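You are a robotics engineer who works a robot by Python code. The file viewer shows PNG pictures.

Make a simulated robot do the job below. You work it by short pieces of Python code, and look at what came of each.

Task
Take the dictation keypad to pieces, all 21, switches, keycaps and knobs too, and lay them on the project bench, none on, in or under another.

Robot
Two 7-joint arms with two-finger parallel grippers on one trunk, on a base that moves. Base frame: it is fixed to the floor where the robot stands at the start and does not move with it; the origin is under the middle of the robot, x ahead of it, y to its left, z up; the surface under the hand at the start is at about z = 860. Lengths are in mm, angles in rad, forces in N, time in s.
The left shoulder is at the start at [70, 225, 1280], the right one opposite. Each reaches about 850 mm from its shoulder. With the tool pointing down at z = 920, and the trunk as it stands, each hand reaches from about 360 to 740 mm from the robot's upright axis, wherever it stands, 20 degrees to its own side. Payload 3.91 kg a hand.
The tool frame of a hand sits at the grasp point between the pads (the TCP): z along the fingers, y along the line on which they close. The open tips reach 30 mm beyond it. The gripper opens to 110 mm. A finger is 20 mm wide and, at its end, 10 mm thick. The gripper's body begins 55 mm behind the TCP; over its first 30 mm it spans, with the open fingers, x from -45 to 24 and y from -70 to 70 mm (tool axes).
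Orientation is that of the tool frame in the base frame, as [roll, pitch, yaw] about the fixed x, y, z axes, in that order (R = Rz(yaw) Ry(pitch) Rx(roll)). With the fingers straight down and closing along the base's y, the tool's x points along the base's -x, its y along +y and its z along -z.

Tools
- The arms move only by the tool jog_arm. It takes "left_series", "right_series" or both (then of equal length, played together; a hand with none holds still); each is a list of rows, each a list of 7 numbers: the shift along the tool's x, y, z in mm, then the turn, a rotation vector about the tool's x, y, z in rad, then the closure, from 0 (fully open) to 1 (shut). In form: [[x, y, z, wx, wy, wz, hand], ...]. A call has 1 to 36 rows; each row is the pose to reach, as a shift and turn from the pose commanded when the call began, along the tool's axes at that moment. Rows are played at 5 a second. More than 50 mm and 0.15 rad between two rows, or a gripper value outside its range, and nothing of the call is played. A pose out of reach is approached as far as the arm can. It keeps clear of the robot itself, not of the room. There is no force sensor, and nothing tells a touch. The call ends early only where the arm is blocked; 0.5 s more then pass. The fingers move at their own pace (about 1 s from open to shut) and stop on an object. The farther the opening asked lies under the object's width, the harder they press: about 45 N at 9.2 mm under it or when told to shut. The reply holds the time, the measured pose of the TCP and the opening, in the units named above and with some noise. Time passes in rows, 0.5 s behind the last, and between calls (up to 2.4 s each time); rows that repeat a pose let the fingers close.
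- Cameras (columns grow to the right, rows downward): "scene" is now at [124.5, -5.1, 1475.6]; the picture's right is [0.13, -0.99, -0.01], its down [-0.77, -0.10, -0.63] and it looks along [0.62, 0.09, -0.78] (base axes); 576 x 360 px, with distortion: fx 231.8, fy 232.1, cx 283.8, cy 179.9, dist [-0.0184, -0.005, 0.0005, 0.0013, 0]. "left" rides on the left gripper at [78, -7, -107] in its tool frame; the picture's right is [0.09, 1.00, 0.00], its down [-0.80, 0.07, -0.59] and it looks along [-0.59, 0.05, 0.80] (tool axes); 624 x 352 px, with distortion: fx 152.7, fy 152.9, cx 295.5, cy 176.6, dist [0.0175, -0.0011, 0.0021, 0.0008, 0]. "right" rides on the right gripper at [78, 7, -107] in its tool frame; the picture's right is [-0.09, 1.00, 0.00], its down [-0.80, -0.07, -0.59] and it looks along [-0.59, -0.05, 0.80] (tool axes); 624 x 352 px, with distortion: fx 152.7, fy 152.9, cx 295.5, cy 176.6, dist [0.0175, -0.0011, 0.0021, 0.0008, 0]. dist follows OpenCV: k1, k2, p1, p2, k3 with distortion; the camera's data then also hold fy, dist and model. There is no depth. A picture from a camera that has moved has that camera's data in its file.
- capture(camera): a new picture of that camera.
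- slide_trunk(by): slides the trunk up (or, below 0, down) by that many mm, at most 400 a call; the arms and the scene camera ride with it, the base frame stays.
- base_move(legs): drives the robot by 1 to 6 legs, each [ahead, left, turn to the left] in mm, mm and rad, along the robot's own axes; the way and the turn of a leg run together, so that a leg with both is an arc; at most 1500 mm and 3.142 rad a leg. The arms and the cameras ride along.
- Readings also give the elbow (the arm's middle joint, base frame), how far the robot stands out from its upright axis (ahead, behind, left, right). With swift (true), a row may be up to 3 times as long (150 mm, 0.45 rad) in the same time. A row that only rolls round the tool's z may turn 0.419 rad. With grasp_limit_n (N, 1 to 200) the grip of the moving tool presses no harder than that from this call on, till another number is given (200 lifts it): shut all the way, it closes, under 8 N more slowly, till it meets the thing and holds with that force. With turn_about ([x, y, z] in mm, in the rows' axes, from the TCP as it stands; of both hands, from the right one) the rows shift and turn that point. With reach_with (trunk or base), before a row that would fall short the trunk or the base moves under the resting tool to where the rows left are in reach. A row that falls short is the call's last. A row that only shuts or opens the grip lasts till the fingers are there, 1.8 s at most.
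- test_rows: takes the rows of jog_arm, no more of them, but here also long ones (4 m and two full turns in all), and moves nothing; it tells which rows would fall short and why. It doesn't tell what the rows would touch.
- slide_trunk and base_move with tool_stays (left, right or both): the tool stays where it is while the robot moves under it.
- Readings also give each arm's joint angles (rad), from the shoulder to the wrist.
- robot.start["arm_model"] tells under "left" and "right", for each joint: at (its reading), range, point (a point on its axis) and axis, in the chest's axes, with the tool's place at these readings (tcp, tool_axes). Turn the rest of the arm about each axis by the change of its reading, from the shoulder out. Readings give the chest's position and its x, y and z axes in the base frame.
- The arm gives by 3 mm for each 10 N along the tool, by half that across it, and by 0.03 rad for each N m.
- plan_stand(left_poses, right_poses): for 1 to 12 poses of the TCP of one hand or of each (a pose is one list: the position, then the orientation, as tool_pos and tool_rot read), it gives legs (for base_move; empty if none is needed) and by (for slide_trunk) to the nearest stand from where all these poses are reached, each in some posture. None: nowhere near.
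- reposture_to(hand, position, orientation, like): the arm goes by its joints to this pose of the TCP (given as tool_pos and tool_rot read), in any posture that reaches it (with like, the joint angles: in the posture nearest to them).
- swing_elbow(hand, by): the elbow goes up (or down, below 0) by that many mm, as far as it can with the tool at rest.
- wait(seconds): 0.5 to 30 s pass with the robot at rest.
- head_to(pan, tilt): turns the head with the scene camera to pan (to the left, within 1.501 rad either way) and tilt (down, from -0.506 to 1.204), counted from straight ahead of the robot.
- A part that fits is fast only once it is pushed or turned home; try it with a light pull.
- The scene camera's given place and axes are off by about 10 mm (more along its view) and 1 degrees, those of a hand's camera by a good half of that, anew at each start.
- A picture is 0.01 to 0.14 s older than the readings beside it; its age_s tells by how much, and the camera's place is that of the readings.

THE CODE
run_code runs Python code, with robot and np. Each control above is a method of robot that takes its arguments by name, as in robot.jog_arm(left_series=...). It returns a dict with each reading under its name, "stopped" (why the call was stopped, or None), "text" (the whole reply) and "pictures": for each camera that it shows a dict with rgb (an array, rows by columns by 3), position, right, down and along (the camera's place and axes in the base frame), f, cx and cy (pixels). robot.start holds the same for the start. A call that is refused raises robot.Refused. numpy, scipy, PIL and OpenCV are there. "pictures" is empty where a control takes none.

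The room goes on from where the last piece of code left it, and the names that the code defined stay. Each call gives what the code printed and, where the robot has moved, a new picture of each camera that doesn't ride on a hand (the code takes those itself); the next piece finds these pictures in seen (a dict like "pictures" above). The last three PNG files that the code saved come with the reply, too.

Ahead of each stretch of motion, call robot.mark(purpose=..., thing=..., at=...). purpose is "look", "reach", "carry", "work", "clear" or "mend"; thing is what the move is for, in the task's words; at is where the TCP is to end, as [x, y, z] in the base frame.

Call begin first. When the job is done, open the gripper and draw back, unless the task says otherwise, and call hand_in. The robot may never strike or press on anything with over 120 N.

Request:
begin()

```text
The code runs in /workdir/runs/start0.
t: 0.0
left_tool_pos: [510.3, 185.3, 1144.8]
left_tool_rot: [3.139, 0.0, -3.141]
left_width: 110.1
left_joint angles: [2.152, 0.604, -2.033, 1.587, -1.452, 0.476, 2.471]
left_elbow: [290.5, 380.1, 1415.4]
right_tool_pos: [463.2, -179.8, 1152.7]
right_tool_rot: [3.14, 0.002, 3.142]
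right_width: 109.8
right_joint angles: [2.217, 0.611, -1.988, 1.784, -1.456, 0.501, 2.656]
right_elbow: [282.9, -381.1, 1427.7]
trunk travel left (down, up): [-775.0, 165.0]
robot x, y, heading: [1.3, -1.5, -0.001]
stands out: [562.0, 267.0, 444.0, 473.0]
chest position: [-8.3, -14.1, 1280.2]
chest axes: [[1.0, -0.0002, 0.0066], [0.0002, 0.9999, 0.0112], [-0.0066, -0.0112, 0.9999]]
head pan, tilt: [0.134, 0.899]
at 0 s; pictures: scene
```

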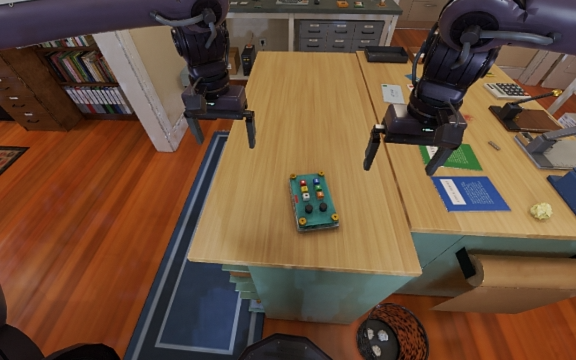

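```python
from PIL import Image
import cv2, json
print(robot.start.keys())
print({k:v for k,v in robot.start.items() if k not in ('pictures','text')})
def save(p,name,s=1,crop=None):
    im=Image.fromarray(p['rgb'])
    if crop: im=im.crop(crop)
    im=im.resize((int(im.width*s),int(im.height*s)),Image.LANCZOS)
    im.save(name)
P={}
for c in ['scene','left','right']:
    r=robot.capture(camera=c)
    P[c]=r['pictures'][c]
    print({k:v for k,v in P[c].items() if k!='rgb'})
save(P['scene'],'s.png',8,(260,150,380,250))
save(P['left'],'l.png',2)
save(P['right'],'r.png',2)
```

```text
dict_keys(['stopped', 'text', 't', 'left_tool_pos', 'left_tool_rot', 'left_width', 'left_joint angles', 'left_elbow', 'right_tool_pos', 'right_tool_rot', 'right_width', 'right_joint angles', 'right_elbow', 'trunk travel left (down, up)', 'robot x, y, heading', 'stands out', 'chest position', 'chest axes', 'head pan, tilt', 'pictures', 'arm_model'])
{'stopped': None, 't': 0.0, 'left_tool_pos': [510.3, 185.3, 1144.8], 'left_tool_rot': [3.139, 0.0, -3.141], 'left_width': 110.1, 'left_joint angles': [2.152, 0.604, -2.033, 1.587, -1.452, 0.476, 2.471], 'left_elbow': [290.5, 380.1, 1415.4], 'right_tool_pos': [463.2, -179.8, 1152.7], 'right_tool_rot': [3.14, 0.002, 3.142], 'right_width': 109.8, 'right_joint angles': [2.217, 0.611, -1.988, 1.784, -1.456, 0.501, 2.656], 'right_elbow': [282.9, -381.1, 1427.7], 'trunk travel left (down, up)': [-775.0, 165.0], 'robot x, y, heading': [1.3, -1.5, -0.001], 'stands out': [562.0, 267.0, 444.0, 473.0], 'chest position': [-8.3, -14.1, 1280.2], 'chest axes': [[1.0, -0.0002, 0.0066], [0.0002, 0.9999, 0.0112], [-0.0066, -0.0112, 0.9999]], 'head pan, tilt': [0.134, 0.899], 'arm_model': {'left': {'at': [2.15147, 0.60336, -2.03366, 1.58598, -1.45176, 0.4763, 2.47156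], 'range': [[-1.15192, 2.96706], [-0.40143, 2.56563], [-2.56563, 2.56563], [0.03491, 2.51327], [-1.46608, 1.46608], [-2.00713, 2.00713], [-3.00197, 3.00197]], 'point': [[78.5, 169.3, -3.6], [78.5, 239.3, -4.4], [140.7, 290.8, 35.3], [299.3, 396.2, 126.0], [500.9, 194.7, 106.9], [527.1, 214.7, 39.6], [526.5, 213.6, -15.4]], 'axis': [[0.0001, -0.9999, 0.0112], [-0.543, 0.0093, 0.8397], [-0.6914, -0.5724, -0.4407], [0.273, 0.3578, -0.893], [-0.7015, -0.5612, -0.4393], [-0.6212, 0.7836, -0.009], [0.0112, 0.0204, 0.9997]], 'slides': [False, False, False, False, False, False, False], 'tcp': [525.0, 210.9, -150.4], 'tool_axes': [[-0.9999, -0.0001, 0.0112], [-0.0003, 0.9998, -0.0204], [-0.0112, -0.0204, -0.9997]]}, 'right': {'at': [2.21657, 0.61121, -1.98776, 1.78303, -1.45543, 0.50126, 2.65726], 'range': [[-1.15192, 2.96706], [-0.40143, 2.56563], [-2.56563, 2.56563], [0.03491, 2.51327], [-1.46608, 1.46608], [-2.00713, 2.00713], [-3.00197, 3.00197]], 'point': [[78.5, -140.7, -0.1], [78.5, -210.7, 0.6], [137.7, -261.9, 45.2], [289.0, -366.2, 148.7], [449.8, -131.5, 122.9], [480.9, -149.6, 57.1], [480.3, -150.7, 2.1]], 'axis': [[0.0001, -0.9999, 0.0112], [0.5965, -0.0089, -0.8025], [0.6574, -0.5683, 0.4949], [-0.359, 0.3414, 0.8687], [0.7821, -0.3979, 0.4795], [0.4646, 0.8852, -0.0234], [-0.0117, -0.0203, -0.9997]], 'slides': [False, False, False, False, False, False, False], 'tcp': [478.7, -153.4, -132.8], 'tool_axes': [[-0.9999, -0.0009, 0.0117], [-0.0012, 0.9998, -0.0203], [-0.0117, -0.0203, -0.9997]]}}}
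{'position': array([ 124.5,   -5.1, 1475.6]), 'right': array([ 0.1345, -0.9909, -0.0102]), 'down': array([-0.7713, -0.0982, -0.6289]), 'along': array([ 0.6221,  0.0924, -0.7774]), 'f': 231.8, 'cx': 283.8, 'cy': 179.9, 'fy': 232.1, 'dist': array([-0.0184, -0.005 ,  0.0005,  0.0013,  0.    ]), 'model': 'radial', 'age_s': 0.025}
{'position': array([ 432. ,  177.7, 1250.3]), 'right': array([-0.0872,  0.9962,  0.0012]), 'down': array([0.8003, 0.0694, 0.5957]), 'along': array([ 0.5933,  0.053 , -0.8032]), 'f': 152.7, 'cx': 295.5, 'cy': 176.6, 'fy': 152.9, 'dist': array([ 0.0175, -0.0011,  0.0021,  0.0008,  0.    ]), 'model': 'radial', 'age_s': 0.021}
{'position': array([ 385.2, -172.3, 1259.3]), 'right': array([0.0861, 0.9963, 0.0018]), 'down': array([ 0.7999, -0.0702,  0.596 ]), 'along': array([ 0.5939, -0.0499, -0.803 ]), 'f': 152.7, 'cx': 295.5, 'cy': 176.6, 'fy': 152.9, 'dist': array([ 0.0175, -0.0011,  0.0021,  0.0008,  0.    ]), 'model': 'radial', 'age_s': 0.041}
at 0 s; pictures: s.png, l.png, r.png
```

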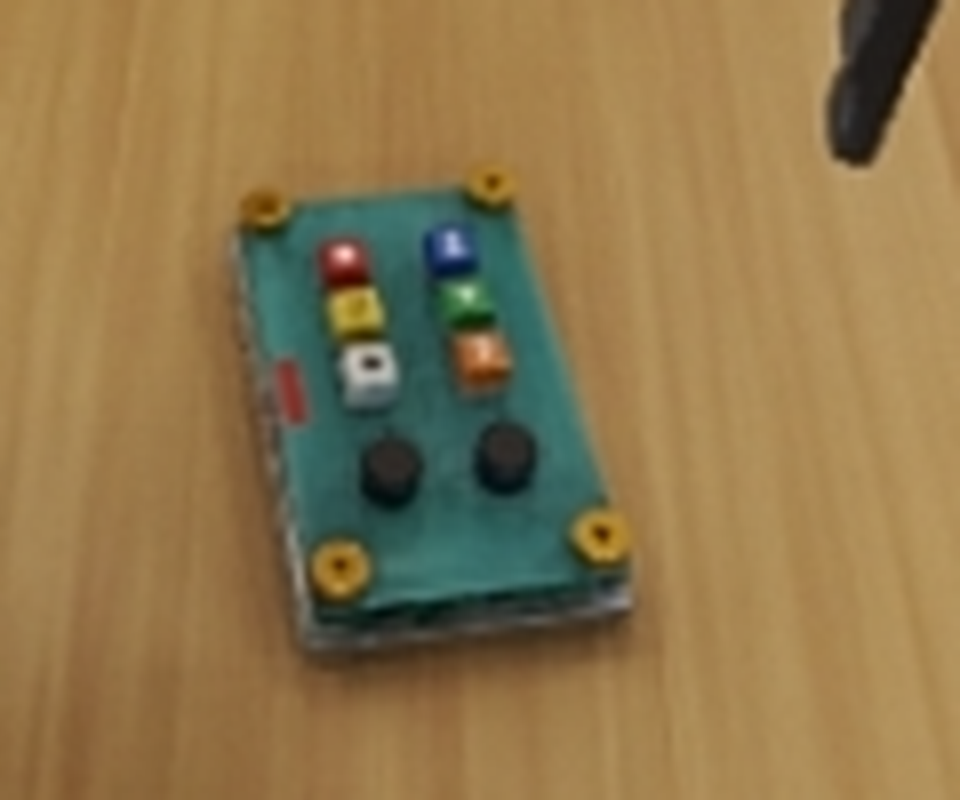

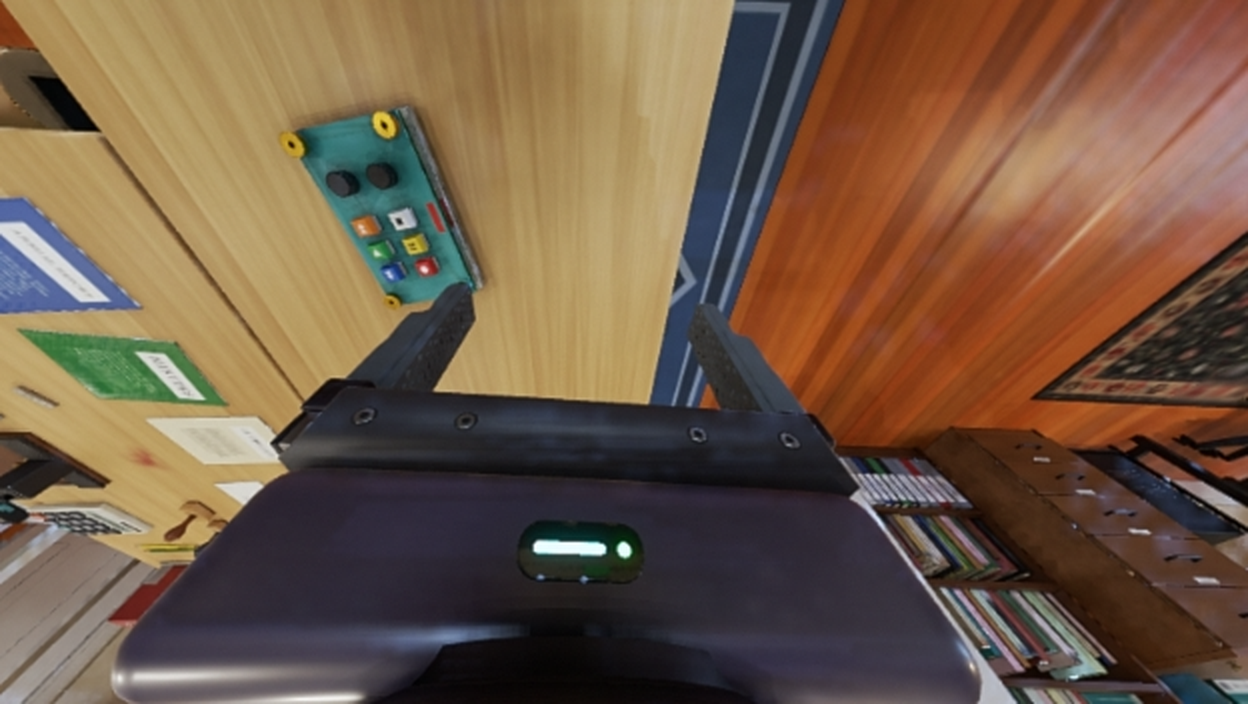

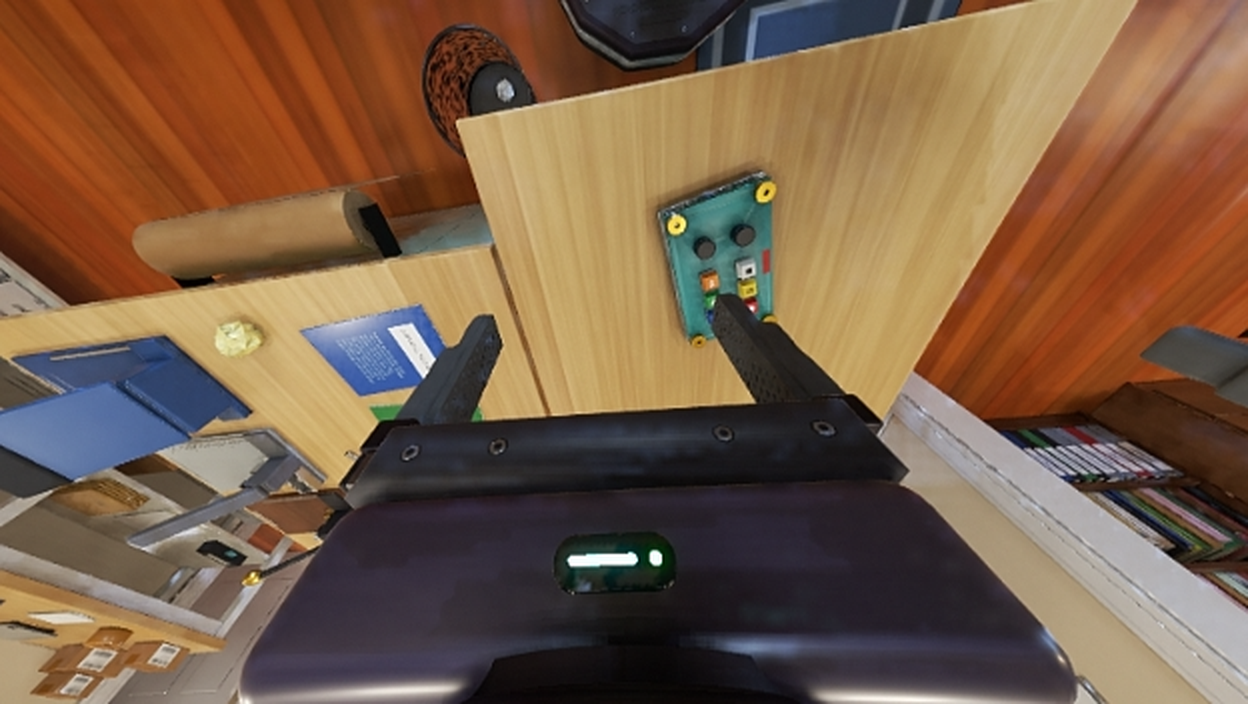

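```python
from scipy.spatial.transform import Rotation as Rot
from scipy.optimize import least_squares
def cap(c,n=4):
    ps=[robot.capture(camera=c)['pictures'][c] for i in range(n)]
    p=dict(ps[-1]); p['rgb']=np.clip(np.mean([q['rgb'].astype(float) for q in ps],0)+.5,0,255).astype(np.uint8)
    for k in ['position','right','down','along']:
        p[k]=np.mean([q[k] for q in ps],0)
    return p
def KD(p): return np.array([[p['f'],0,p['cx']],[0,p['fy'],p['cy']],[0,0,1.]]),np.array(p['dist'],float)
def Rc(p):
    M=np.array([p['right'],p['down'],p['along']]).T
    U,S,Vt=np.linalg.svd(M); return U@Vt
def ray(p,u,v):
    K,D=KD(p)
    x=cv2.undistortPoints(np.array([[[u,v]]],float),K,D)[0,0]
    d=Rc(p)@np.array([x[0],x[1],1]); return d/np.linalg.norm(d)
def proj(p,X):
    X=np.atleast_2d(np.array(X,float)); K,D=KD(p)
    Y=(X-p['position'])@Rc(p)
    return cv2.projectPoints(Y,np.zeros(3),np.zeros(3),K,D)[0][:,0]
def onz(p,u,v,z):
    d=ray(p,u,v); return p['position']+d*(z-p['position'][2])/d[2]
def tri(obs):
    A=np.zeros((3,3));b=np.zeros(3)
    for p,u,v in obs:
        d=ray(p,u,v);M=np.eye(3)-np.outer(d,d);A+=M;b+=M@p['position']
    X=np.linalg.solve(A,b)
    return X,[np.round(proj(p,X)[0]-[u,v],1) for p,u,v in obs]
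from PIL import ImageDraw
def zoom(p,name,crop,s=8,grid=10,pts=None):
    x0,y0,x1,y1=crop
    im=Image.fromarray(p['rgb']).crop(crop).resize(((x1-x0)*s,(y1-y0)*s),Image.BICUBIC)
    d=ImageDraw.Draw(im)
    if grid:
      for x in range((x0//grid+1)*grid,x1,grid):
        X=(x-x0+.5)*s; d.line([X,0,X,8],fill='white'); d.text((X+2,8),str(x),fill='white')
      for y in range((y0//grid+1)*grid,y1,grid):
        Y=(y-y0+.5)*s; d.line([0,Y,8,Y],fill='white'); d.text((10,Y-4),str(y),fill='white')
    if pts is not None:
        for u,v in pts:
            X=(u-x0+.5)*s;Y=(v-y0+.5)*s
            d.line([X-4,Y,X+4,Y],fill='magenta');d.line([X,Y-4,X,Y+4],fill='magenta')
    im.save(name)
for c in P: P[c]=cap(c,8)
P0=dict(P)
zoom(P['scene'],'s.png',(275,160,355,240),12)
zoom(P['left'],'l.png',(130,45,250,165),9)
zoom(P['right'],'r.png',(310,75,410,185),10)
```

```text
at 0 s; pictures: s.png, l.png, r.png
```

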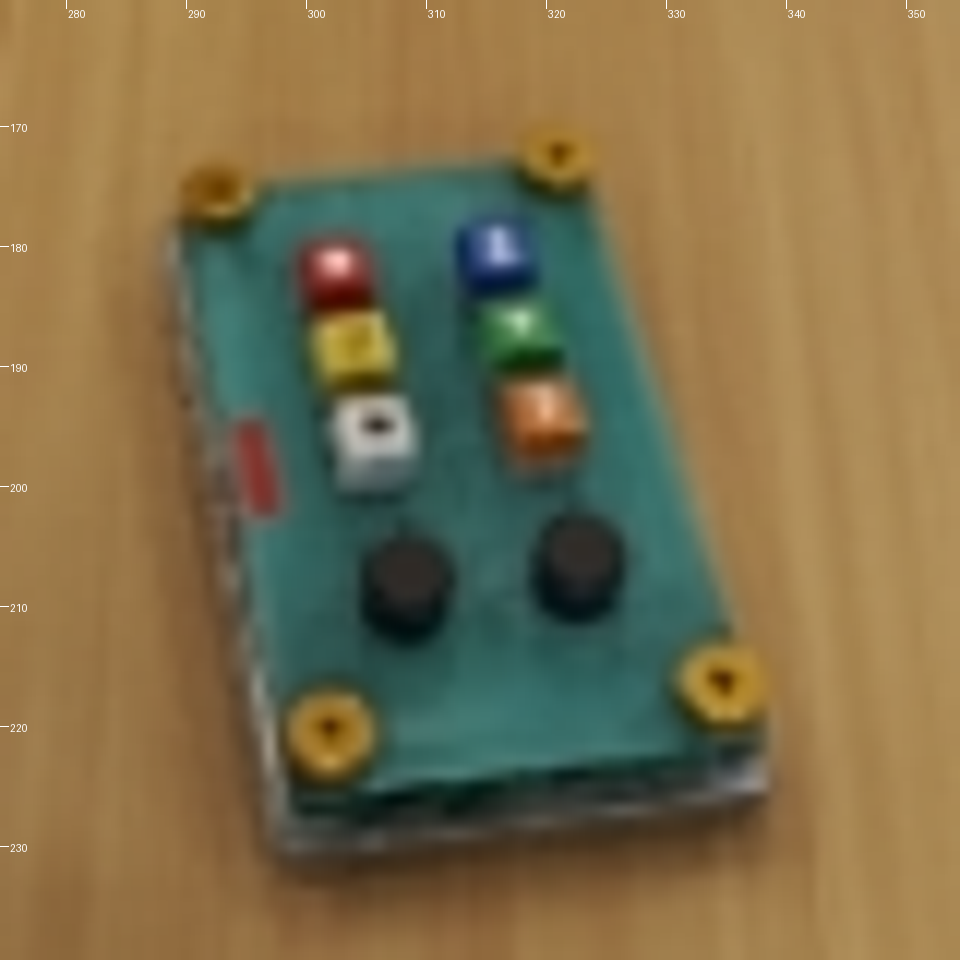

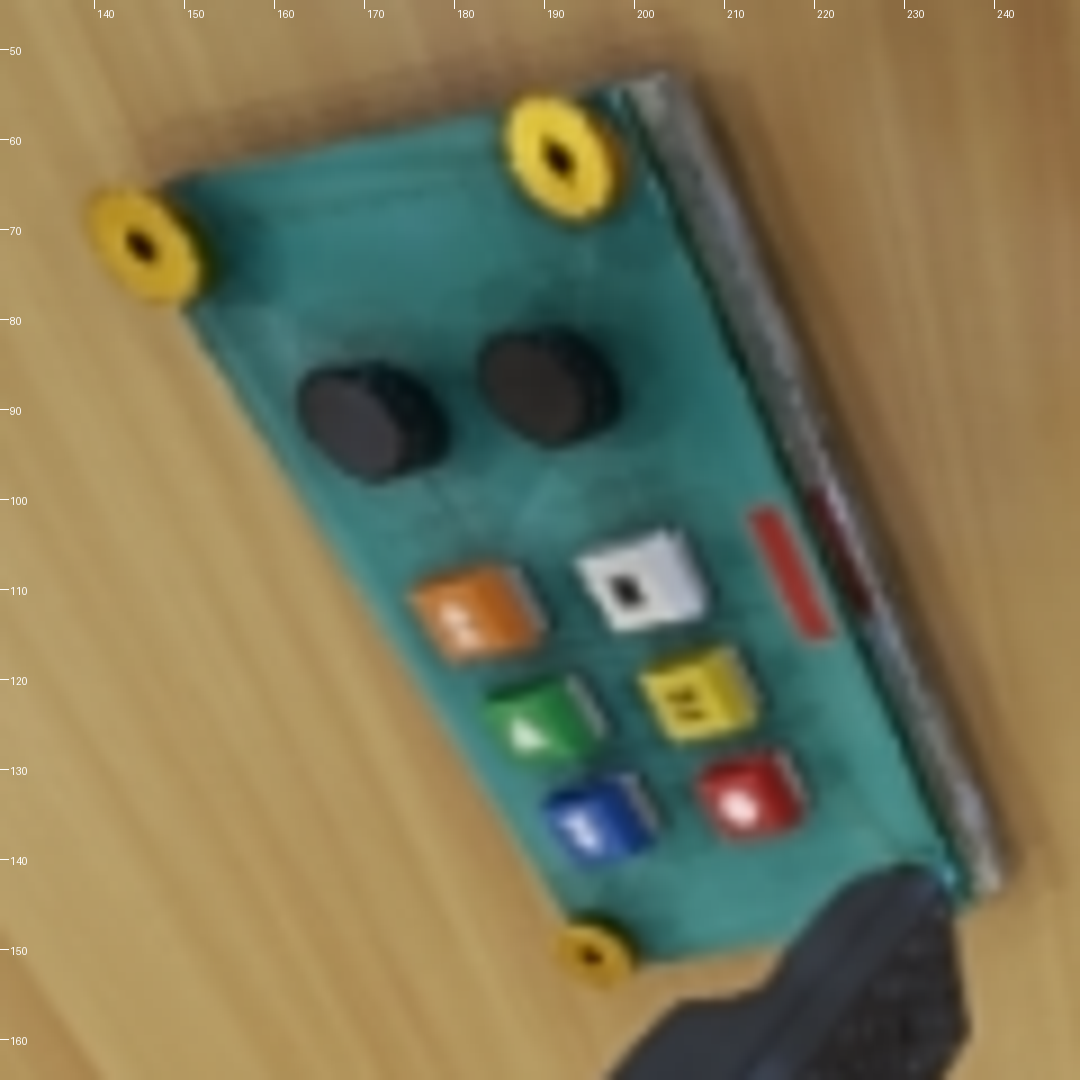

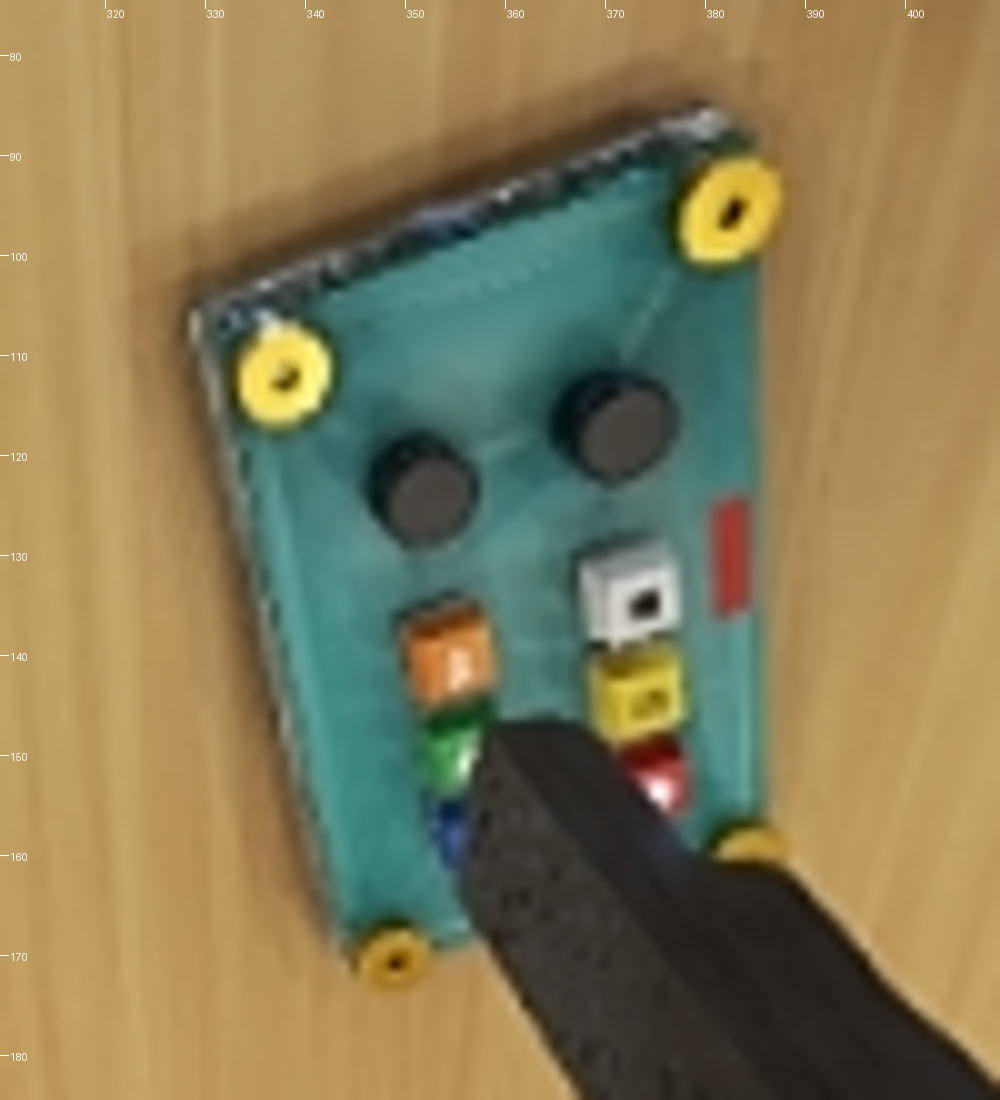

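```python
S,L,R_=P['scene'],P['left'],P['right']
obs0={'NL':[(302,220.2),(191.6,62.2),(382.8,95.6)],'NR':[(334.8,216.2),(145.2,71.8),(338,112.2)],'FR':[(321,172.2),(195.2,150.7),(349,170.6)],
'kL':[(308.5,207.7),(188.7,88),(371.8,117.2)],'kR':[(322.8,205.7),(168.3,92),(352.3,123.8)],'white':[(305.9,194.8),(199.1,110.2),(374,134.7)],'red':[(302.6,181.3),(211.8,134.2),(375.3,153.6)],
'orange':[(319.8,193),(180.6,113.7),(355.2,141.3)],'yellow':[(304.3,188),(205.7,122.8),(374.6,144.5)]}
for k,o in obs0.items():
    X,e=tri([(p,*uv) for p,uv in zip((S,L,R_),o)])
    X2,e2=tri([(p,*uv) for p,uv in zip((L,R_),o[1:])])
    print(k,X.round(1),e,'|',X2.round(1),e2)
print(onz(S,292.6,175.3,890))
for uv in [(188,260),(421,274),(259,52),(356,52)]: print(onz(S,*uv,860))
save(S,'s.png',2.5)
```

```text
NL [448.5  -4.2 910.5] [array([-0.7, -2.2]), array([0.4, 0.4]), array([-1.4, -3.1])] | [450.6  -2.4 916. ] [array([0.2, 2. ]), array([ 0.5, -1.6])]
NR [471.7 -92.1 911.2] [array([-1.3, -2. ]), array([0.1, 0.9]), array([-1.8, -3. ])] | [473.3 -88.6 916.2] [array([0.3, 2.3]), array([ 0.3, -1.8])]
FR [625.  -49.8 914.9] [array([-0.6, -1.3]), array([-0.4,  0.7]), array([-0.8, -2.2])] | [625.5 -48.2 917.8] [array([-0.3,  1.6]), array([ 0.1, -1.4])]
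kL [488.3 -19.3 915.7] [array([-0.6, -2.1]), array([ 0.4, -0. ]), array([-1.3, -2.6])] | [489.9 -17.6 920.8] [array([0.1, 1.4]), array([ 0.3, -1.2])]
kR [498.7 -59.2 916.9] [array([-0.6, -1.9]), array([0.3, 0. ]), array([-1.3, -2.4])] | [500.1 -57.2 921.6] [array([0.1, 1.4]), array([ 0.2, -1.1])]
white [526.   -8.6 922.1] [array([-0.6, -1.7]), array([-0. ,  0.3]), array([-1. , -2.3])] | [527.1  -7.1 926. ] [array([-0. ,  1.5]), array([ 0.2, -1.3])]
red [574.6   4.8 922.9] [array([-0.4, -1.6]), array([-0.1,  0.4]), array([-0.8, -2.2])] | [575.4   6.  926.3] [array([-0.2,  1.4]), array([ 0.2, -1.2])]
orange [537.5 -48.4 922. ] [array([-0.7, -1.6]), array([-0.1,  0.9]), array([-1. , -2.6])] | [538.4 -46.5 925.6] [array([-0.1,  1.9]), array([ 0.2, -1.7])]
yellow [550.3  -2.1 922.3] [array([-0.5, -1.7]), array([-0.1,  0.3]), array([-1. , -2.2])] | [ 5.513e+02 -7.000e-01  9.261e+02] [array([-0.1,  1.4]), array([ 0.2, -1.2])]
[616.11311938  38.3285963  890.        ]
[309.70236494 287.26811391 860.        ]
[ 353.4421074 -323.8765896  860.       ]
[1617.26688952  361.17077352  860.        ]
[1685.01009762 -238.70319266  860.        ]
at 0 s; pictures: s.png
```

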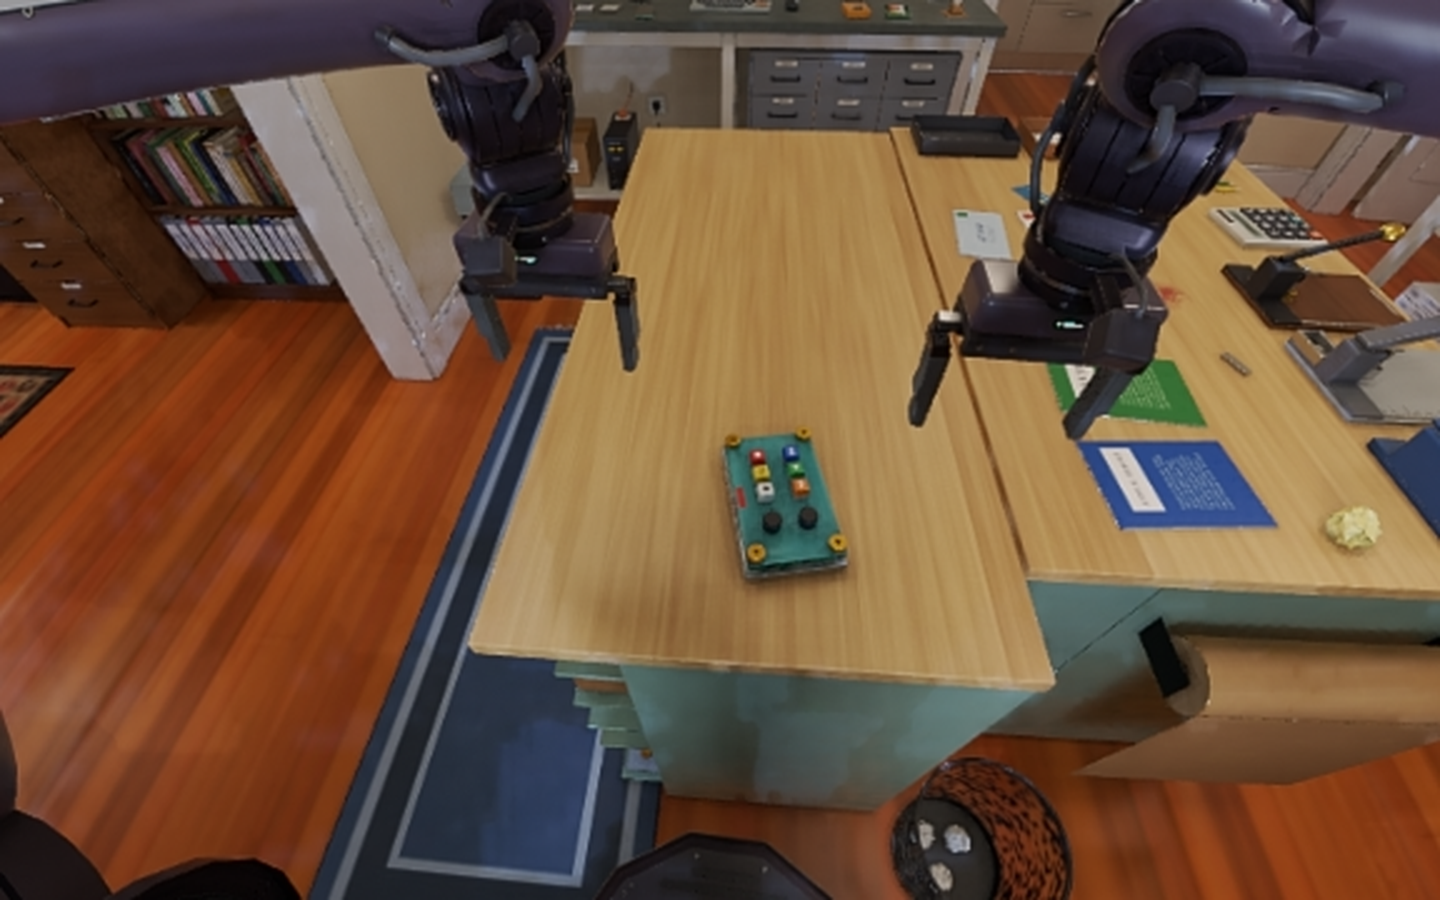

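```python
def rd(n=6):
    rs=[robot.capture(camera='scene') for i in range(n)]
    return rs
r=robot.capture(camera='right'); print(r['text']); print(r.keys())
def T_of(r,h):
    T=np.eye(4);T[:3,:3]=Rot.from_euler('xyz',r[h+'_tool_rot']).as_matrix();T[:3,3]=r[h+'_tool_pos'];return T
for i in range(5):
    r=robot.capture(camera='right'); print(r.get('t'),r.get('right_tool_pos'),r.get('right_tool_rot'),r.get('right_width'),r['pictures']['right']['position'],r['pictures']['right']['along'])
for h in ['left','right']:
    T=T_of(robot.start,h)
    pts=np.array([[x,y,z,1] for x in (-10,10) for y in (-55,55,-65,65) for z in (30,0)])@T.T
    zoom(P0[h],h+'.png',(190,130,430,230),6,pts=proj(P0[h],pts[:,:3]))
```

```text
taken
dict_keys(['stopped', 'text', 'taken', 'pictures'])
None None None None [ 385.2 -172.3 1259.3] [ 0.5939 -0.0499 -0.803 ]
None None None None [ 385.2 -172.3 1259.3] [ 0.5939 -0.0499 -0.803 ]
None None None None [ 385.2 -172.3 1259.3] [ 0.5939 -0.0499 -0.803 ]
None None None None [ 385.2 -172.3 1259.3] [ 0.5939 -0.0499 -0.803 ]
None None None None [ 385.2 -172.3 1259.3] [ 0.5939 -0.0499 -0.803 ]
at 0 s; pictures: left.png, right.png
```

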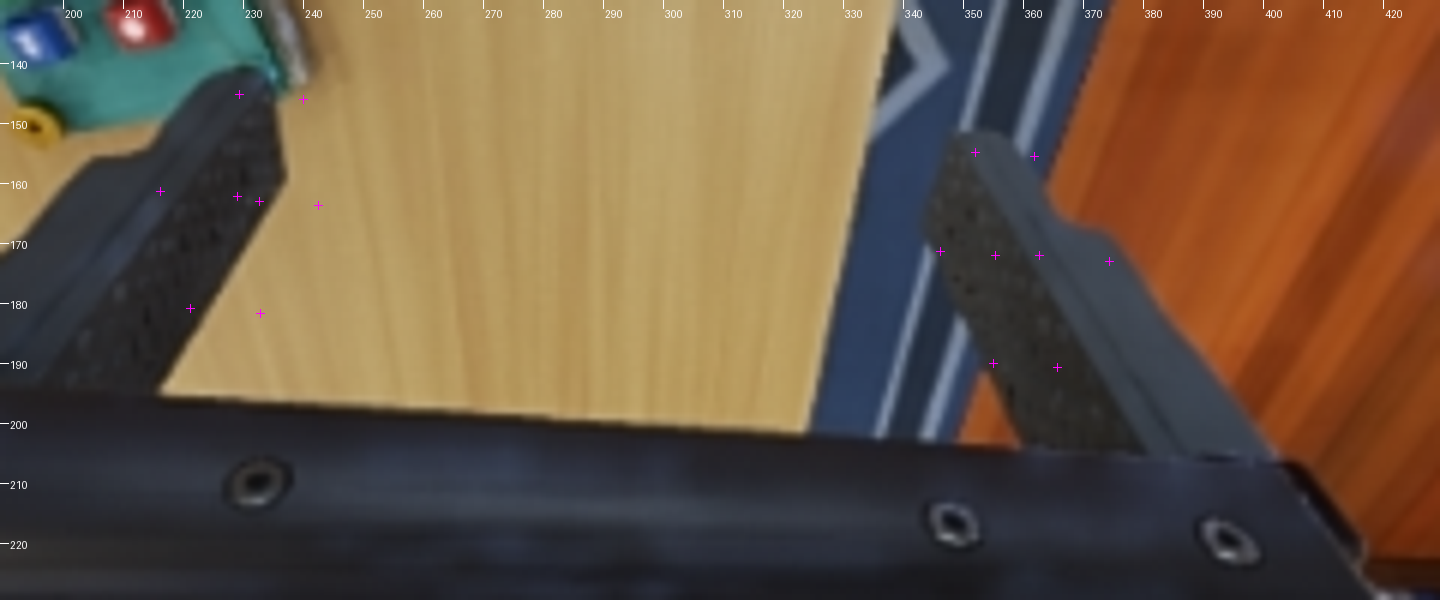

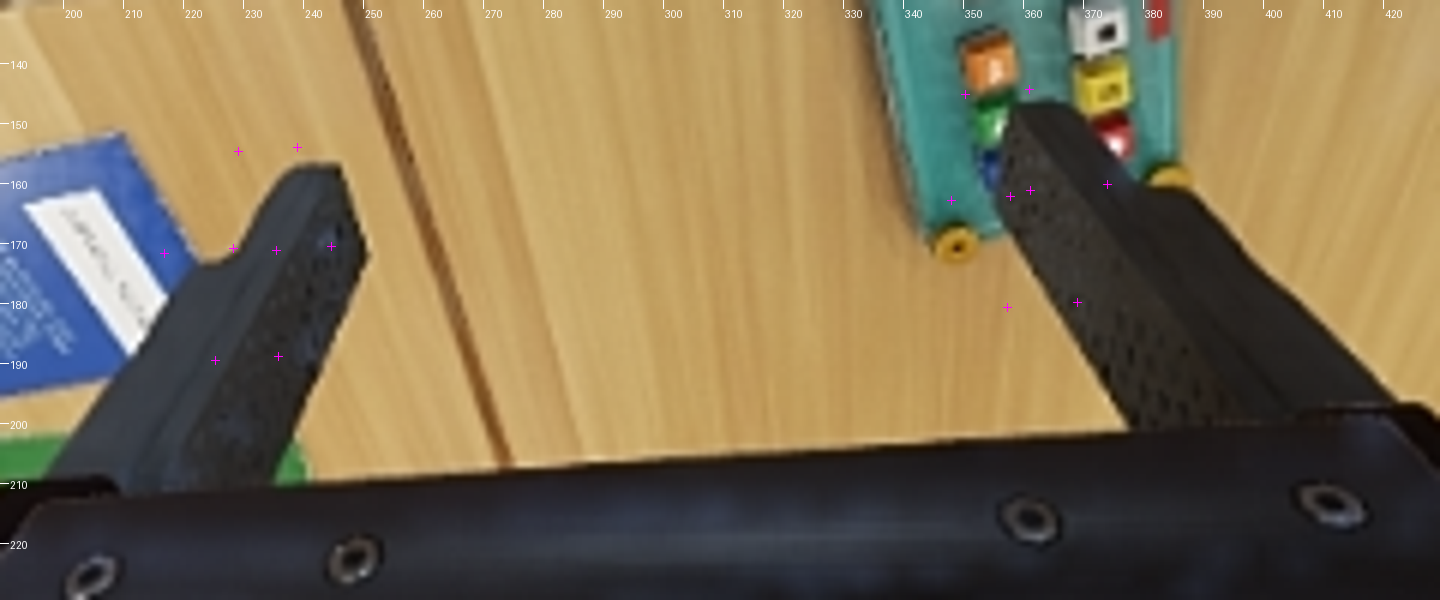

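```python
from scipy.spatial.transform import Slerp
np.set_printoptions(suppress=True,linewidth=160)
def mk(p,R):
    T=np.eye(4);T[:3,:3]=R;T[:3,3]=p;return T
def Rdown(yaw): return Rot.from_euler('xyz',[np.pi,0,np.pi+yaw]).as_matrix()
def Tcam(p): return mk(p['position'],Rc(p))
for h in ['left','right']:
    M=np.linalg.inv(T_of(robot.start,h))@Tcam(P0[h]); print(M.round(4))
CMD={'left':mk([510.0,184.8,1143.6],Rdown(0)),'right':mk([463.2,-179.4,1152.4],Rdown(0))}
WID={'left':110.,'right':110.}
LAST=robot.start
def rows_of(h,poses,widths):
    T0=CMD[h];Ti=np.linalg.inv(T0);rows=[]
    for T,w in zip(poses,widths):
        D=Ti@T
        rows.append([*map(float,D[:3,3]),*map(float,Rot.from_matrix(D[:3,:3]).as_rotvec()),float(np.clip(1-w/110,0,1))])
    return rows
def seg(Ta,Tb,wa,wb,n=None,step=35,ang=0.11,ease=True):
    d=np.linalg.norm(Tb[:3,3]-Ta[:3,3]);rv=Rot.from_matrix(Ta[:3,:3].T@Tb[:3,:3]).as_rotvec();a=np.linalg.norm(rv)
    if n is None: n=max(1,int(np.ceil(max(d/step,a/ang))))
    out=[];ws=[]
    for i in range(1,n+1):
        s=i/n
        if ease: s=0.5*s+0.5*(3*s*s-2*s**3)
        out.append(mk(Ta[:3,3]+s*(Tb[:3,3]-Ta[:3,3]),Ta[:3,:3]@Rot.from_rotvec(rv*s).as_matrix()));ws.append(wa+(wb-wa)*i/n)
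    return out,ws
def play(right=None,left=None,**kw):
    global LAST
    a={}
    for h,x in (('right',right),('left',left)):
        if x is not None: a[h+'_series']=rows_of(h,*x)
    r=robot.jog_arm(**a,**kw); LAST=r
    for h,x in (('right',right),('left',left)):
        if x is not None:
            CMD[h]=x[0][-1].copy();WID[h]=x[1][-1]
            print(h,'t',r['t'],'pos',r[h+'_tool_pos'],'err',(np.array(r[h+'_tool_pos'])-CMD[h][:3,3]).round(1),'rerr',Rot.from_matrix(T_of(r,h)[:3,:3]@CMD[h][:3,:3].T).as_rotvec().round(3),'w',r[h+'_width'],'q',r[h+'_joint angles'])
    if r['stopped']: print('STOPPED',r['stopped'],r['text'])
    return r
VIEWS=[]
def view(h,n=4):
    p=cap(h,n);p['hand']=h;p['T']=T_of(LAST,h);p['w']=LAST[h+'_width'];p['cmd']=CMD[h].copy();VIEWS.append(p);return p
for h in ['left','right']:
    p=P0[h];p['hand']=h;p['T']=T_of(robot.start,h);p['w']=110.;p['cmd']=CMD[h].copy();VIEWS.append(p)
Tg=mk([497,-66,1030],Rdown(0.265))
robot.mark(purpose='reach',thing='knob',at=[499,-59,935])
r=play(right=seg(CMD['right'],Tg,110,60))
print(r['text'],r['pictures'].keys())
p=view('right');print((np.linalg.inv(p['T'])@Tcam(p)).round(4))
zoom(p,'r.png',(200,40,400,220),6)
```

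```text
[[   0.0867   -0.8003   -0.5933   78.3045]
 [   0.9962    0.0704    0.0505   -7.28  ]
 [   0.0014   -0.5955    0.8034 -105.5192]
 [   0.        0.        0.        1.    ]]
[[  -0.0865   -0.8011   -0.5923   77.7836]
 [   0.9963   -0.0696   -0.0514    7.7018]
 [  -0.       -0.5945    0.8041 -106.7436]
 [   0.        0.        0.        1.    ]]
right t 2.2 pos [498.9, -63.6, 1028.9] err [ 1.9  2.4 -1.1] rerr [ 0.001 -0.002 -0.001] w 60.0 q [1.974, 0.222, -2.11, 1.545, -1.147, 0.407, 2.608]
t: 2.2
left_tool_pos: [509.9, 186.1, 1144.6]
left_tool_rot: [3.137, 0.002, -3.141]
left_width: 110.1
left_joint angles: [2.152, 0.604, -2.033, 1.59, -1.452, 0.473, 2.475]
left_elbow: [293.4, 380.5, 1413.7]
right_tool_pos: [498.9, -63.6, 1028.9]
right_tool_rot: [3.141, 0.002, -2.878]
right_width: 60.0
right_joint angles: [1.974, 0.222, -2.11, 1.545, -1.147, 0.407, 2.608]
right_elbow: [346.3, -273.3, 1387.9]
right joints allow a turn about the tool's z of: [0.524, -5.934]
trunk travel left (down, up): [-775.0, 165.0]
robot x, y, heading: [1.3, -1.6, -0.001]
stands out: [561.0, 267.0, 445.0, 363.0]
chest position: [-8.1, -14.2, 1280.6]
chest axes: [[1.0, -0.0003, 0.0062], [0.0002, 0.9999, 0.0105], [-0.0063, -0.0105, 0.9999]]
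head pan, tilt: [0.134, 0.899] dict_keys([])
[[  -0.0888   -0.8013   -0.5916   77.5944]
 [   0.9961   -0.0722   -0.0516    5.7334]
 [  -0.0014   -0.5939    0.8046 -108.052 ]
 [   0.        0.        0.        1.    ]]
at 2 s; pictures: scene, r.png
```

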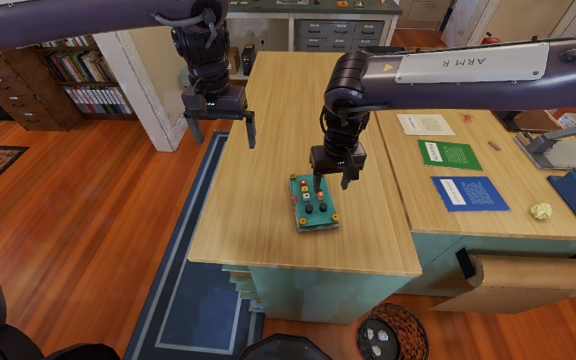

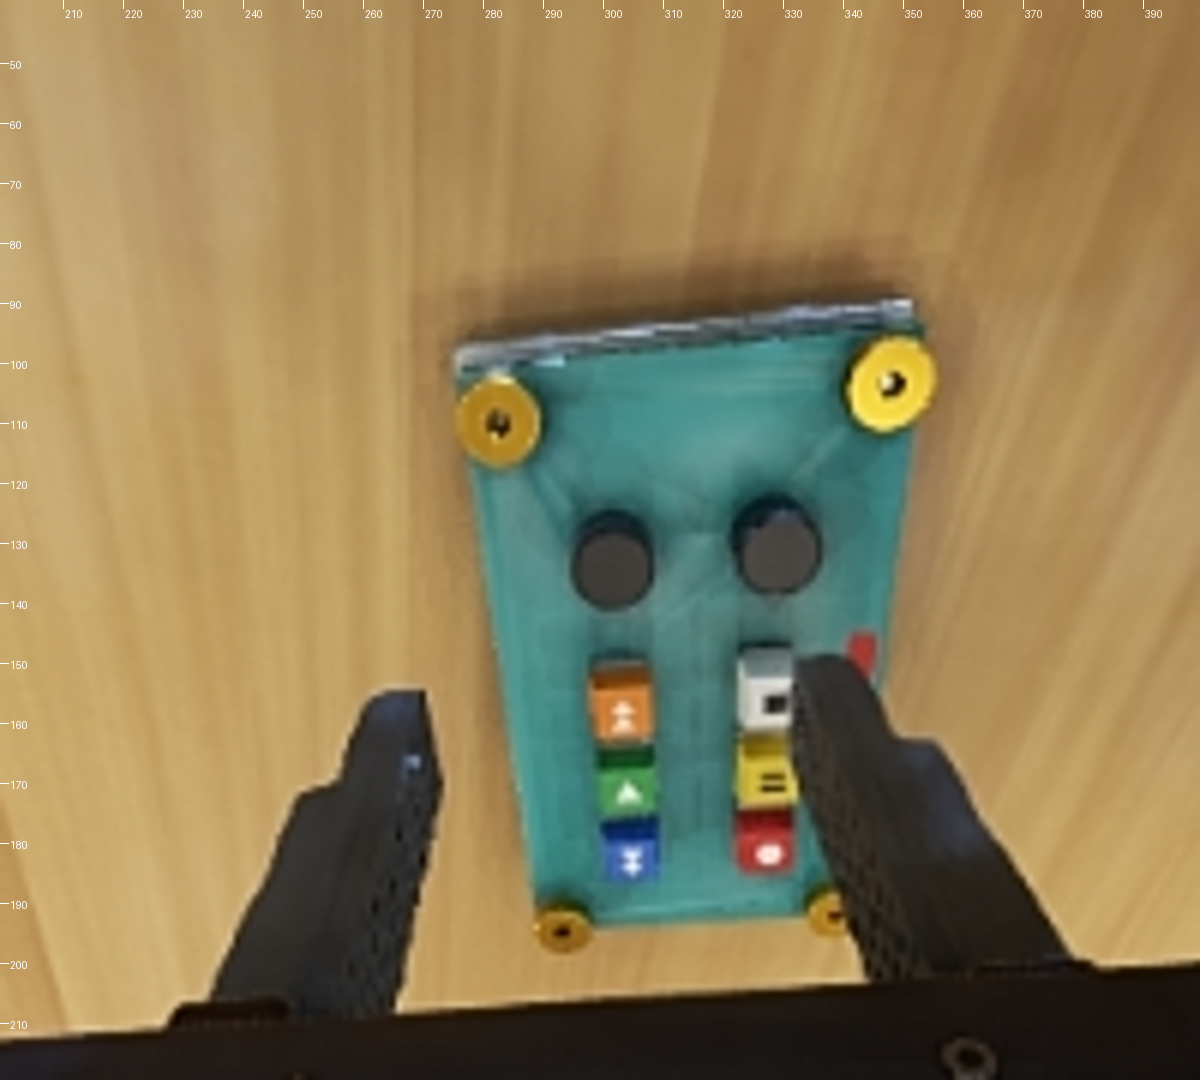

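```python
def nominal(h):
    s=1 if h=='right' else -1
    a=np.radians(5); t=np.arctan2(0.5945,0.8041)
    Rz=Rot.from_rotvec([0,0,s*a]).as_matrix()
    R0=np.array([[0,1,0],[-np.cos(t),0,-np.sin(t)],[-np.sin(t),0,np.cos(t)]]).T
    return mk(Rz@np.array([78.3,0,0])+[0,0,-107],Rz@R0)
MN={h:nominal(h) for h in ('left','right')}
print(MN['right'].round(4))
for p in VIEWS:
    T=Tcam(p)@np.linalg.inv(MN[p['hand']]);print(p['hand'],T[:3,3].round(2),p['cmd'][:3,3],p['T'][:3,3],Rot.from_matrix(T[:3,:3]@p['cmd'][:3,:3].T).as_rotvec().round(4))
zoom(VIEWS[2],'r.png',(255,80,365,205),10)
```

```text
[[  -0.0872   -0.801    -0.5922   78.002 ]
 [   0.9962   -0.0701   -0.0518    6.8243]
 [   0.       -0.5945    0.8041 -107.    ]
 [   0.        0.        0.        1.    ]]
left [ 510.14  184.68 1143.41] [ 510.   184.8 1143.6] [ 510.3  185.3 1144.8] [ 0.0013 -0.0013  0.0001]
right [ 463.42 -178.87 1152.45] [ 463.2 -179.4 1152.4] [ 463.2 -179.8 1152.7] [ 0.0016 -0.002   0.0011]
right [ 499.49  -64.55 1029.89] [ 497.  -66. 1030.] [ 498.9  -63.6 1028.9] [ 0.0023 -0.0008 -0.003 ]
at 2 s; pictures: r.png
```

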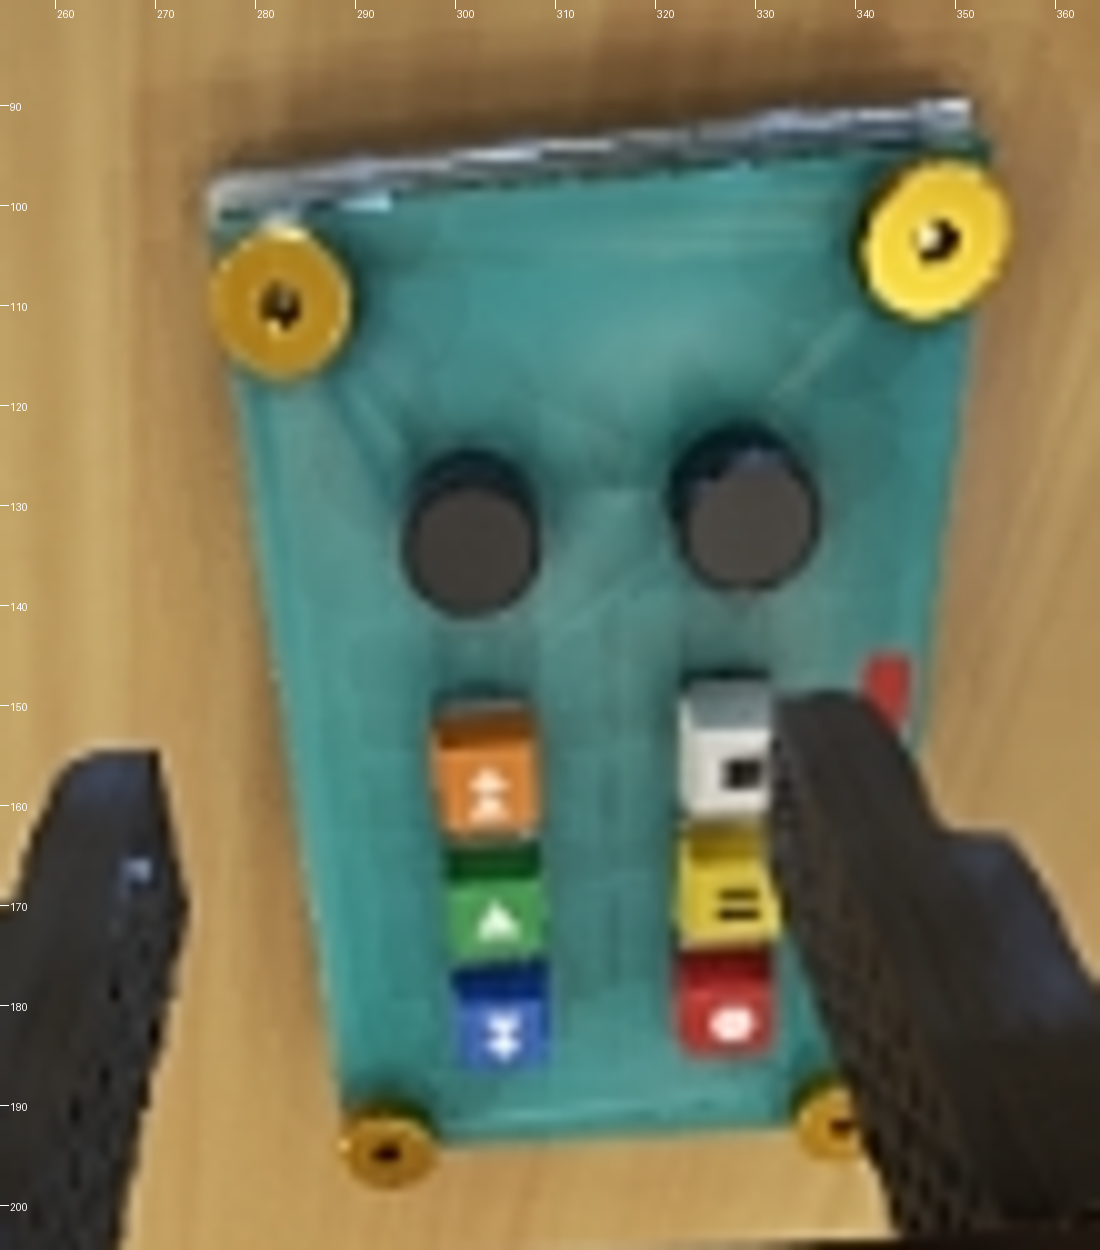

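```python
for p in VIEWS: p['Tt']=Tcam(p)@np.linalg.inv(MN[p['hand']])
P0['scene']['hand']='scene';P0['scene']['Tt']=Tcam(P0['scene'])
MN['scene']=np.eye(4)
OBS=[]  # (view,name,u,v,sigma)
for k,o in obs0.items():
    for p,uv in zip((P0['scene'],VIEWS[0],VIEWS[1]),o): OBS.append((p,k,*uv,0.4))
OBS+=[(P0['scene'],'FL',292.6,175.3,.4),(P0['scene'],'blue',316,179.8,.4),(P0['scene'],'green',317.8,186.3,.4),(VIEWS[0],'blue',194,136.2,.4),(VIEWS[0],'green',188,126,.4)]
for k,uv in dict(NL=(348.1,103.4),NR=(282.5,109.9),FR=(293.2,194.7),FL=(338.8,192),kL=(329.2,131.6),kR=(301.7,134.6),white=(328.7,156.8),yellow=(328.3,169.8),red=(327.7,181.8),orange=(303.3,158.6),green=(304,171.5),blue=(304.8,183),cNR=(275.7,97.4),cNL=(351.3,89.4)).items(): OBS.append((VIEWS[2],k,*uv,0.3))
OBS+=[(P0['scene'],'cNL',297.6,230.6,.6),(P0['scene'],'cNR',338.2,225.4,.6),(VIEWS[0],'cNL',205.3,52.6,.7),(VIEWS[1],'cNL',381,84.8,.7),(VIEWS[1],'cNR',328.2,105,.7)]
FING=[(VIEWS[1],[10,-55,30],246.2,156.6),(VIEWS[1],[-10,-55,30],250.9,172),(VIEWS[1],[10,55,30],357.6,146.5),(VIEWS[2],[10,-30,30],270.1,154.3),(VIEWS[2],[-10,-30,30],273.3,170),(VIEWS[2],[10,30,30],331.5,148.7),
      (VIEWS[0],[10,-55,30],234.7,141.3),(VIEWS[0],[-10,-55,30],237.3,159),(VIEWS[0],[10,55,30],348.3,151),(VIEWS[0],[-10,55,30],343,167)]
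DM={h:np.zeros(6) for h in MN}
def mount(h,d=None):
    d=DM[h] if d is None else d
    return MN[h]@mk(d[:3],Rot.from_rotvec(d[3:]).as_matrix())
def pj(p,Tc,X):
    Y=(np.atleast_2d(X)-Tc[:3,3])@Tc[:3,:3];x=Y[:,0]/Y[:,2];y=Y[:,1]/Y[:,2];k1,k2,p1,p2,k3=p['dist'];r2=x*x+y*y
    f=1+k1*r2+k2*r2*r2
    return np.c_[p['f']*(x*f+2*p1*x*y+p2*(r2+2*x*x))+p['cx'],p['fy']*(y*f+p1*(r2+2*y*y)+2*p2*x*y)+p['cy']]
PTS={}
def BA(verbose=True):
    names=sorted({o[1] for o in OBS});hs=['left','right','scene']
    x0=np.r_[np.concatenate([DM[h] for h in hs]),np.concatenate([PTS.get(n,[540,-25,900]) for n in names])]
    def f(x):
        M={h:mount(h,x[6*i:6*i+6]) for i,h in enumerate(hs)};X=dict(zip(names,x[18:].reshape(-1,3)));r=[]
        for p,n,u,v,s in OBS: r+=list((pj(p,p['Tt']@M[p['hand']],X[n])[0]-[u,v])/s)
        for p,Xt,u,v in FING: r+=list((pj(p,M[p['hand']],np.array(Xt,float))[0]-[u,v])/0.7)
        for i,h in enumerate(hs):
            k=1.7 if h=='scene' else 1
            r+=list(x[6*i:6*i+3]/(5*k))+list(x[6*i+3:6*i+6]/(0.009*k))
        return np.array(r)
    s=least_squares(f,x0,x_scale='jac',loss='soft_l1',f_scale=2);C=np.sqrt(np.diag(np.linalg.inv(s.jac.T@s.jac)))
    for i,h in enumerate(hs):
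        DM[h]=s.x[6*i:6*i+6];print(h,DM[h].round(4),C[6*i:6*i+6].round(4))
    for i,n in enumerate(names):
        PTS[n]=s.x[18+3*i:21+3*i]
        if verbose: print(n,PTS[n].round(1),C[18+3*i:21+3*i].round(1))
    r=s.fun;print('rms',np.sqrt(np.mean(r[:2*len(OBS)]**2)),'fing',(r[2*len(OBS):2*len(OBS)+2*len(FING)]*.7).round(1))
    for i,o in enumerate(OBS):
        if np.abs(r[2*i:2*i+2]).max()>2.2: print('  out',o[0]['hand'],o[1:],(r[2*i:2*i+2]*o[4]).round(1))
BA()
```

```text
left [ 4.2575  1.612   2.5792 -0.0107 -0.0028 -0.0028] [0.9256 0.8682 0.94   0.0048 0.0048 0.0035]
right [-5.0415 -1.6577  0.754   0.0008 -0.0047  0.0037] [0.598  0.739  0.9567 0.0042 0.0034 0.0036]
scene [ 0.2177 -3.5049  9.0418  0.0062  0.0003  0.0134] [5.9244 5.9708 4.6884 0.0084 0.0085 0.0074]
FL [613.6  38.  904.9] [3.3 1.9 4. ]
FR [635.3 -51.7 906.4] [1.8 0.8 2.3]
NL [454.4  -4.1 904.6] [0.7 0.6 2. ]
NR [477.5 -92.8 905.4] [1.  0.5 2.4]
blue [592.9 -36.8 916.6] [1.5 0.7 2.1]
cNL [439.9   6.  867.3] [0.8 0.8 2.6]
cNR [ 470.  -107.1  867.7] [1.3 0.7 4.7]
green [569.8 -43.1 914.6] [1.3 0.6 2.1]
kL [495.1 -19.5 909.8] [0.9 0.6 1.9]
kR [505.7 -59.8 911.4] [1.  0.5 2.1]
orange [544.7 -49.5 914.8] [1.2 0.6 2. ]
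red [583.9   4.2 915.6] [1.3 0.7 1.9]
white [533.8  -9.2 915.2] [1.  0.6 1.9]
yellow [558.6  -2.5 915.3] [1.2 0.7 1.9]
rms 0.42680383815373074 fing [-0.6 -0.6  0.   0.3  0.   0.1  0.2 -0.4  0.5  0.5 -0.3  0.1  0.  -0.2  0.4  0.3 -0.1 -0.5 -0.3  0.4]
at 2 s; pictures: none, as the robot has not moved
```

```python
YAW=0.258
Tg=mk([503.3,-61.2,960],Rdown(YAW))
r=play(right=seg(CMD['right'],Tg,60,32))
def view(h,n=4):
    p=cap(h,n);p['hand']=h;p['T']=T_of(LAST,h);p['w']=LAST[h+'_width'];p['cmd']=CMD[h].copy();p['Tt']=Tcam(p)@np.linalg.inv(MN[h]);VIEWS.append(p)
    print('view',len(VIEWS)-1,p['Tt'][:3,3].round(2),'d',(p['Tt'][:3,3]-p['cmd'][:3,3]).round(2),Rot.from_matrix(p['Tt'][:3,:3]@p['cmd'][:3,:3].T).as_rotvec().round(4))
    return p
def PJ(p,X): return pj(p,p['Tt']@mount(p['hand']),np.array(X,float))
def ONZ(p,u,v,z):
    Tc=p['Tt']@mount(p['hand']);K,D=KD(p);x=cv2.undistortPoints(np.array([[[u,v]]],float),K,D)[0,0];d=Tc[:3,:3]@[x[0],x[1],1]
    return Tc[:3,3]+d*(z-Tc[2,3])/d[2]
p=view('right')
zoom(p,'r.png',(235,70,405,225),7,pts=PJ(p,list(PTS.values())))
print({k:PJ(p,v)[0].round(1) for k,v in PTS.items()})
```

```text
right t 3.4 pos [505.1, -58.8, 957.3] err [ 1.8  2.4 -2.7] rerr [ 0.003 -0.002  0.006] w 32.3 q [1.819, 0.18, -2.152, 1.456, -1.07, 0.302, 2.587]
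view 3 [505.69 -60.02 957.95] d [ 2.39  1.18 -2.05] [ 0.0033 -0.004   0.0067]
{'FL': array([347.4, 218.8]), 'FR': array([290.4, 221.9]), 'NL': array([366.6, 111.5]), 'NR': array([273.8, 119.9]), 'blue': array([305.1, 210.5]), 'cNL': array([368.5,  91.1]), 'cNR': array([265.8, 101.5]), 'green': array([304. , 197.5]), 'kL': array([338.5, 148.8]), 'kR': array([300.8, 152.5]), 'orange': array([303. , 182.7]), 'red': array([334.5, 209.2]), 'white': array([337. , 180.5]), 'yellow': array([335.7, 195.7])}
at 3 s; pictures: scene, r.png
```

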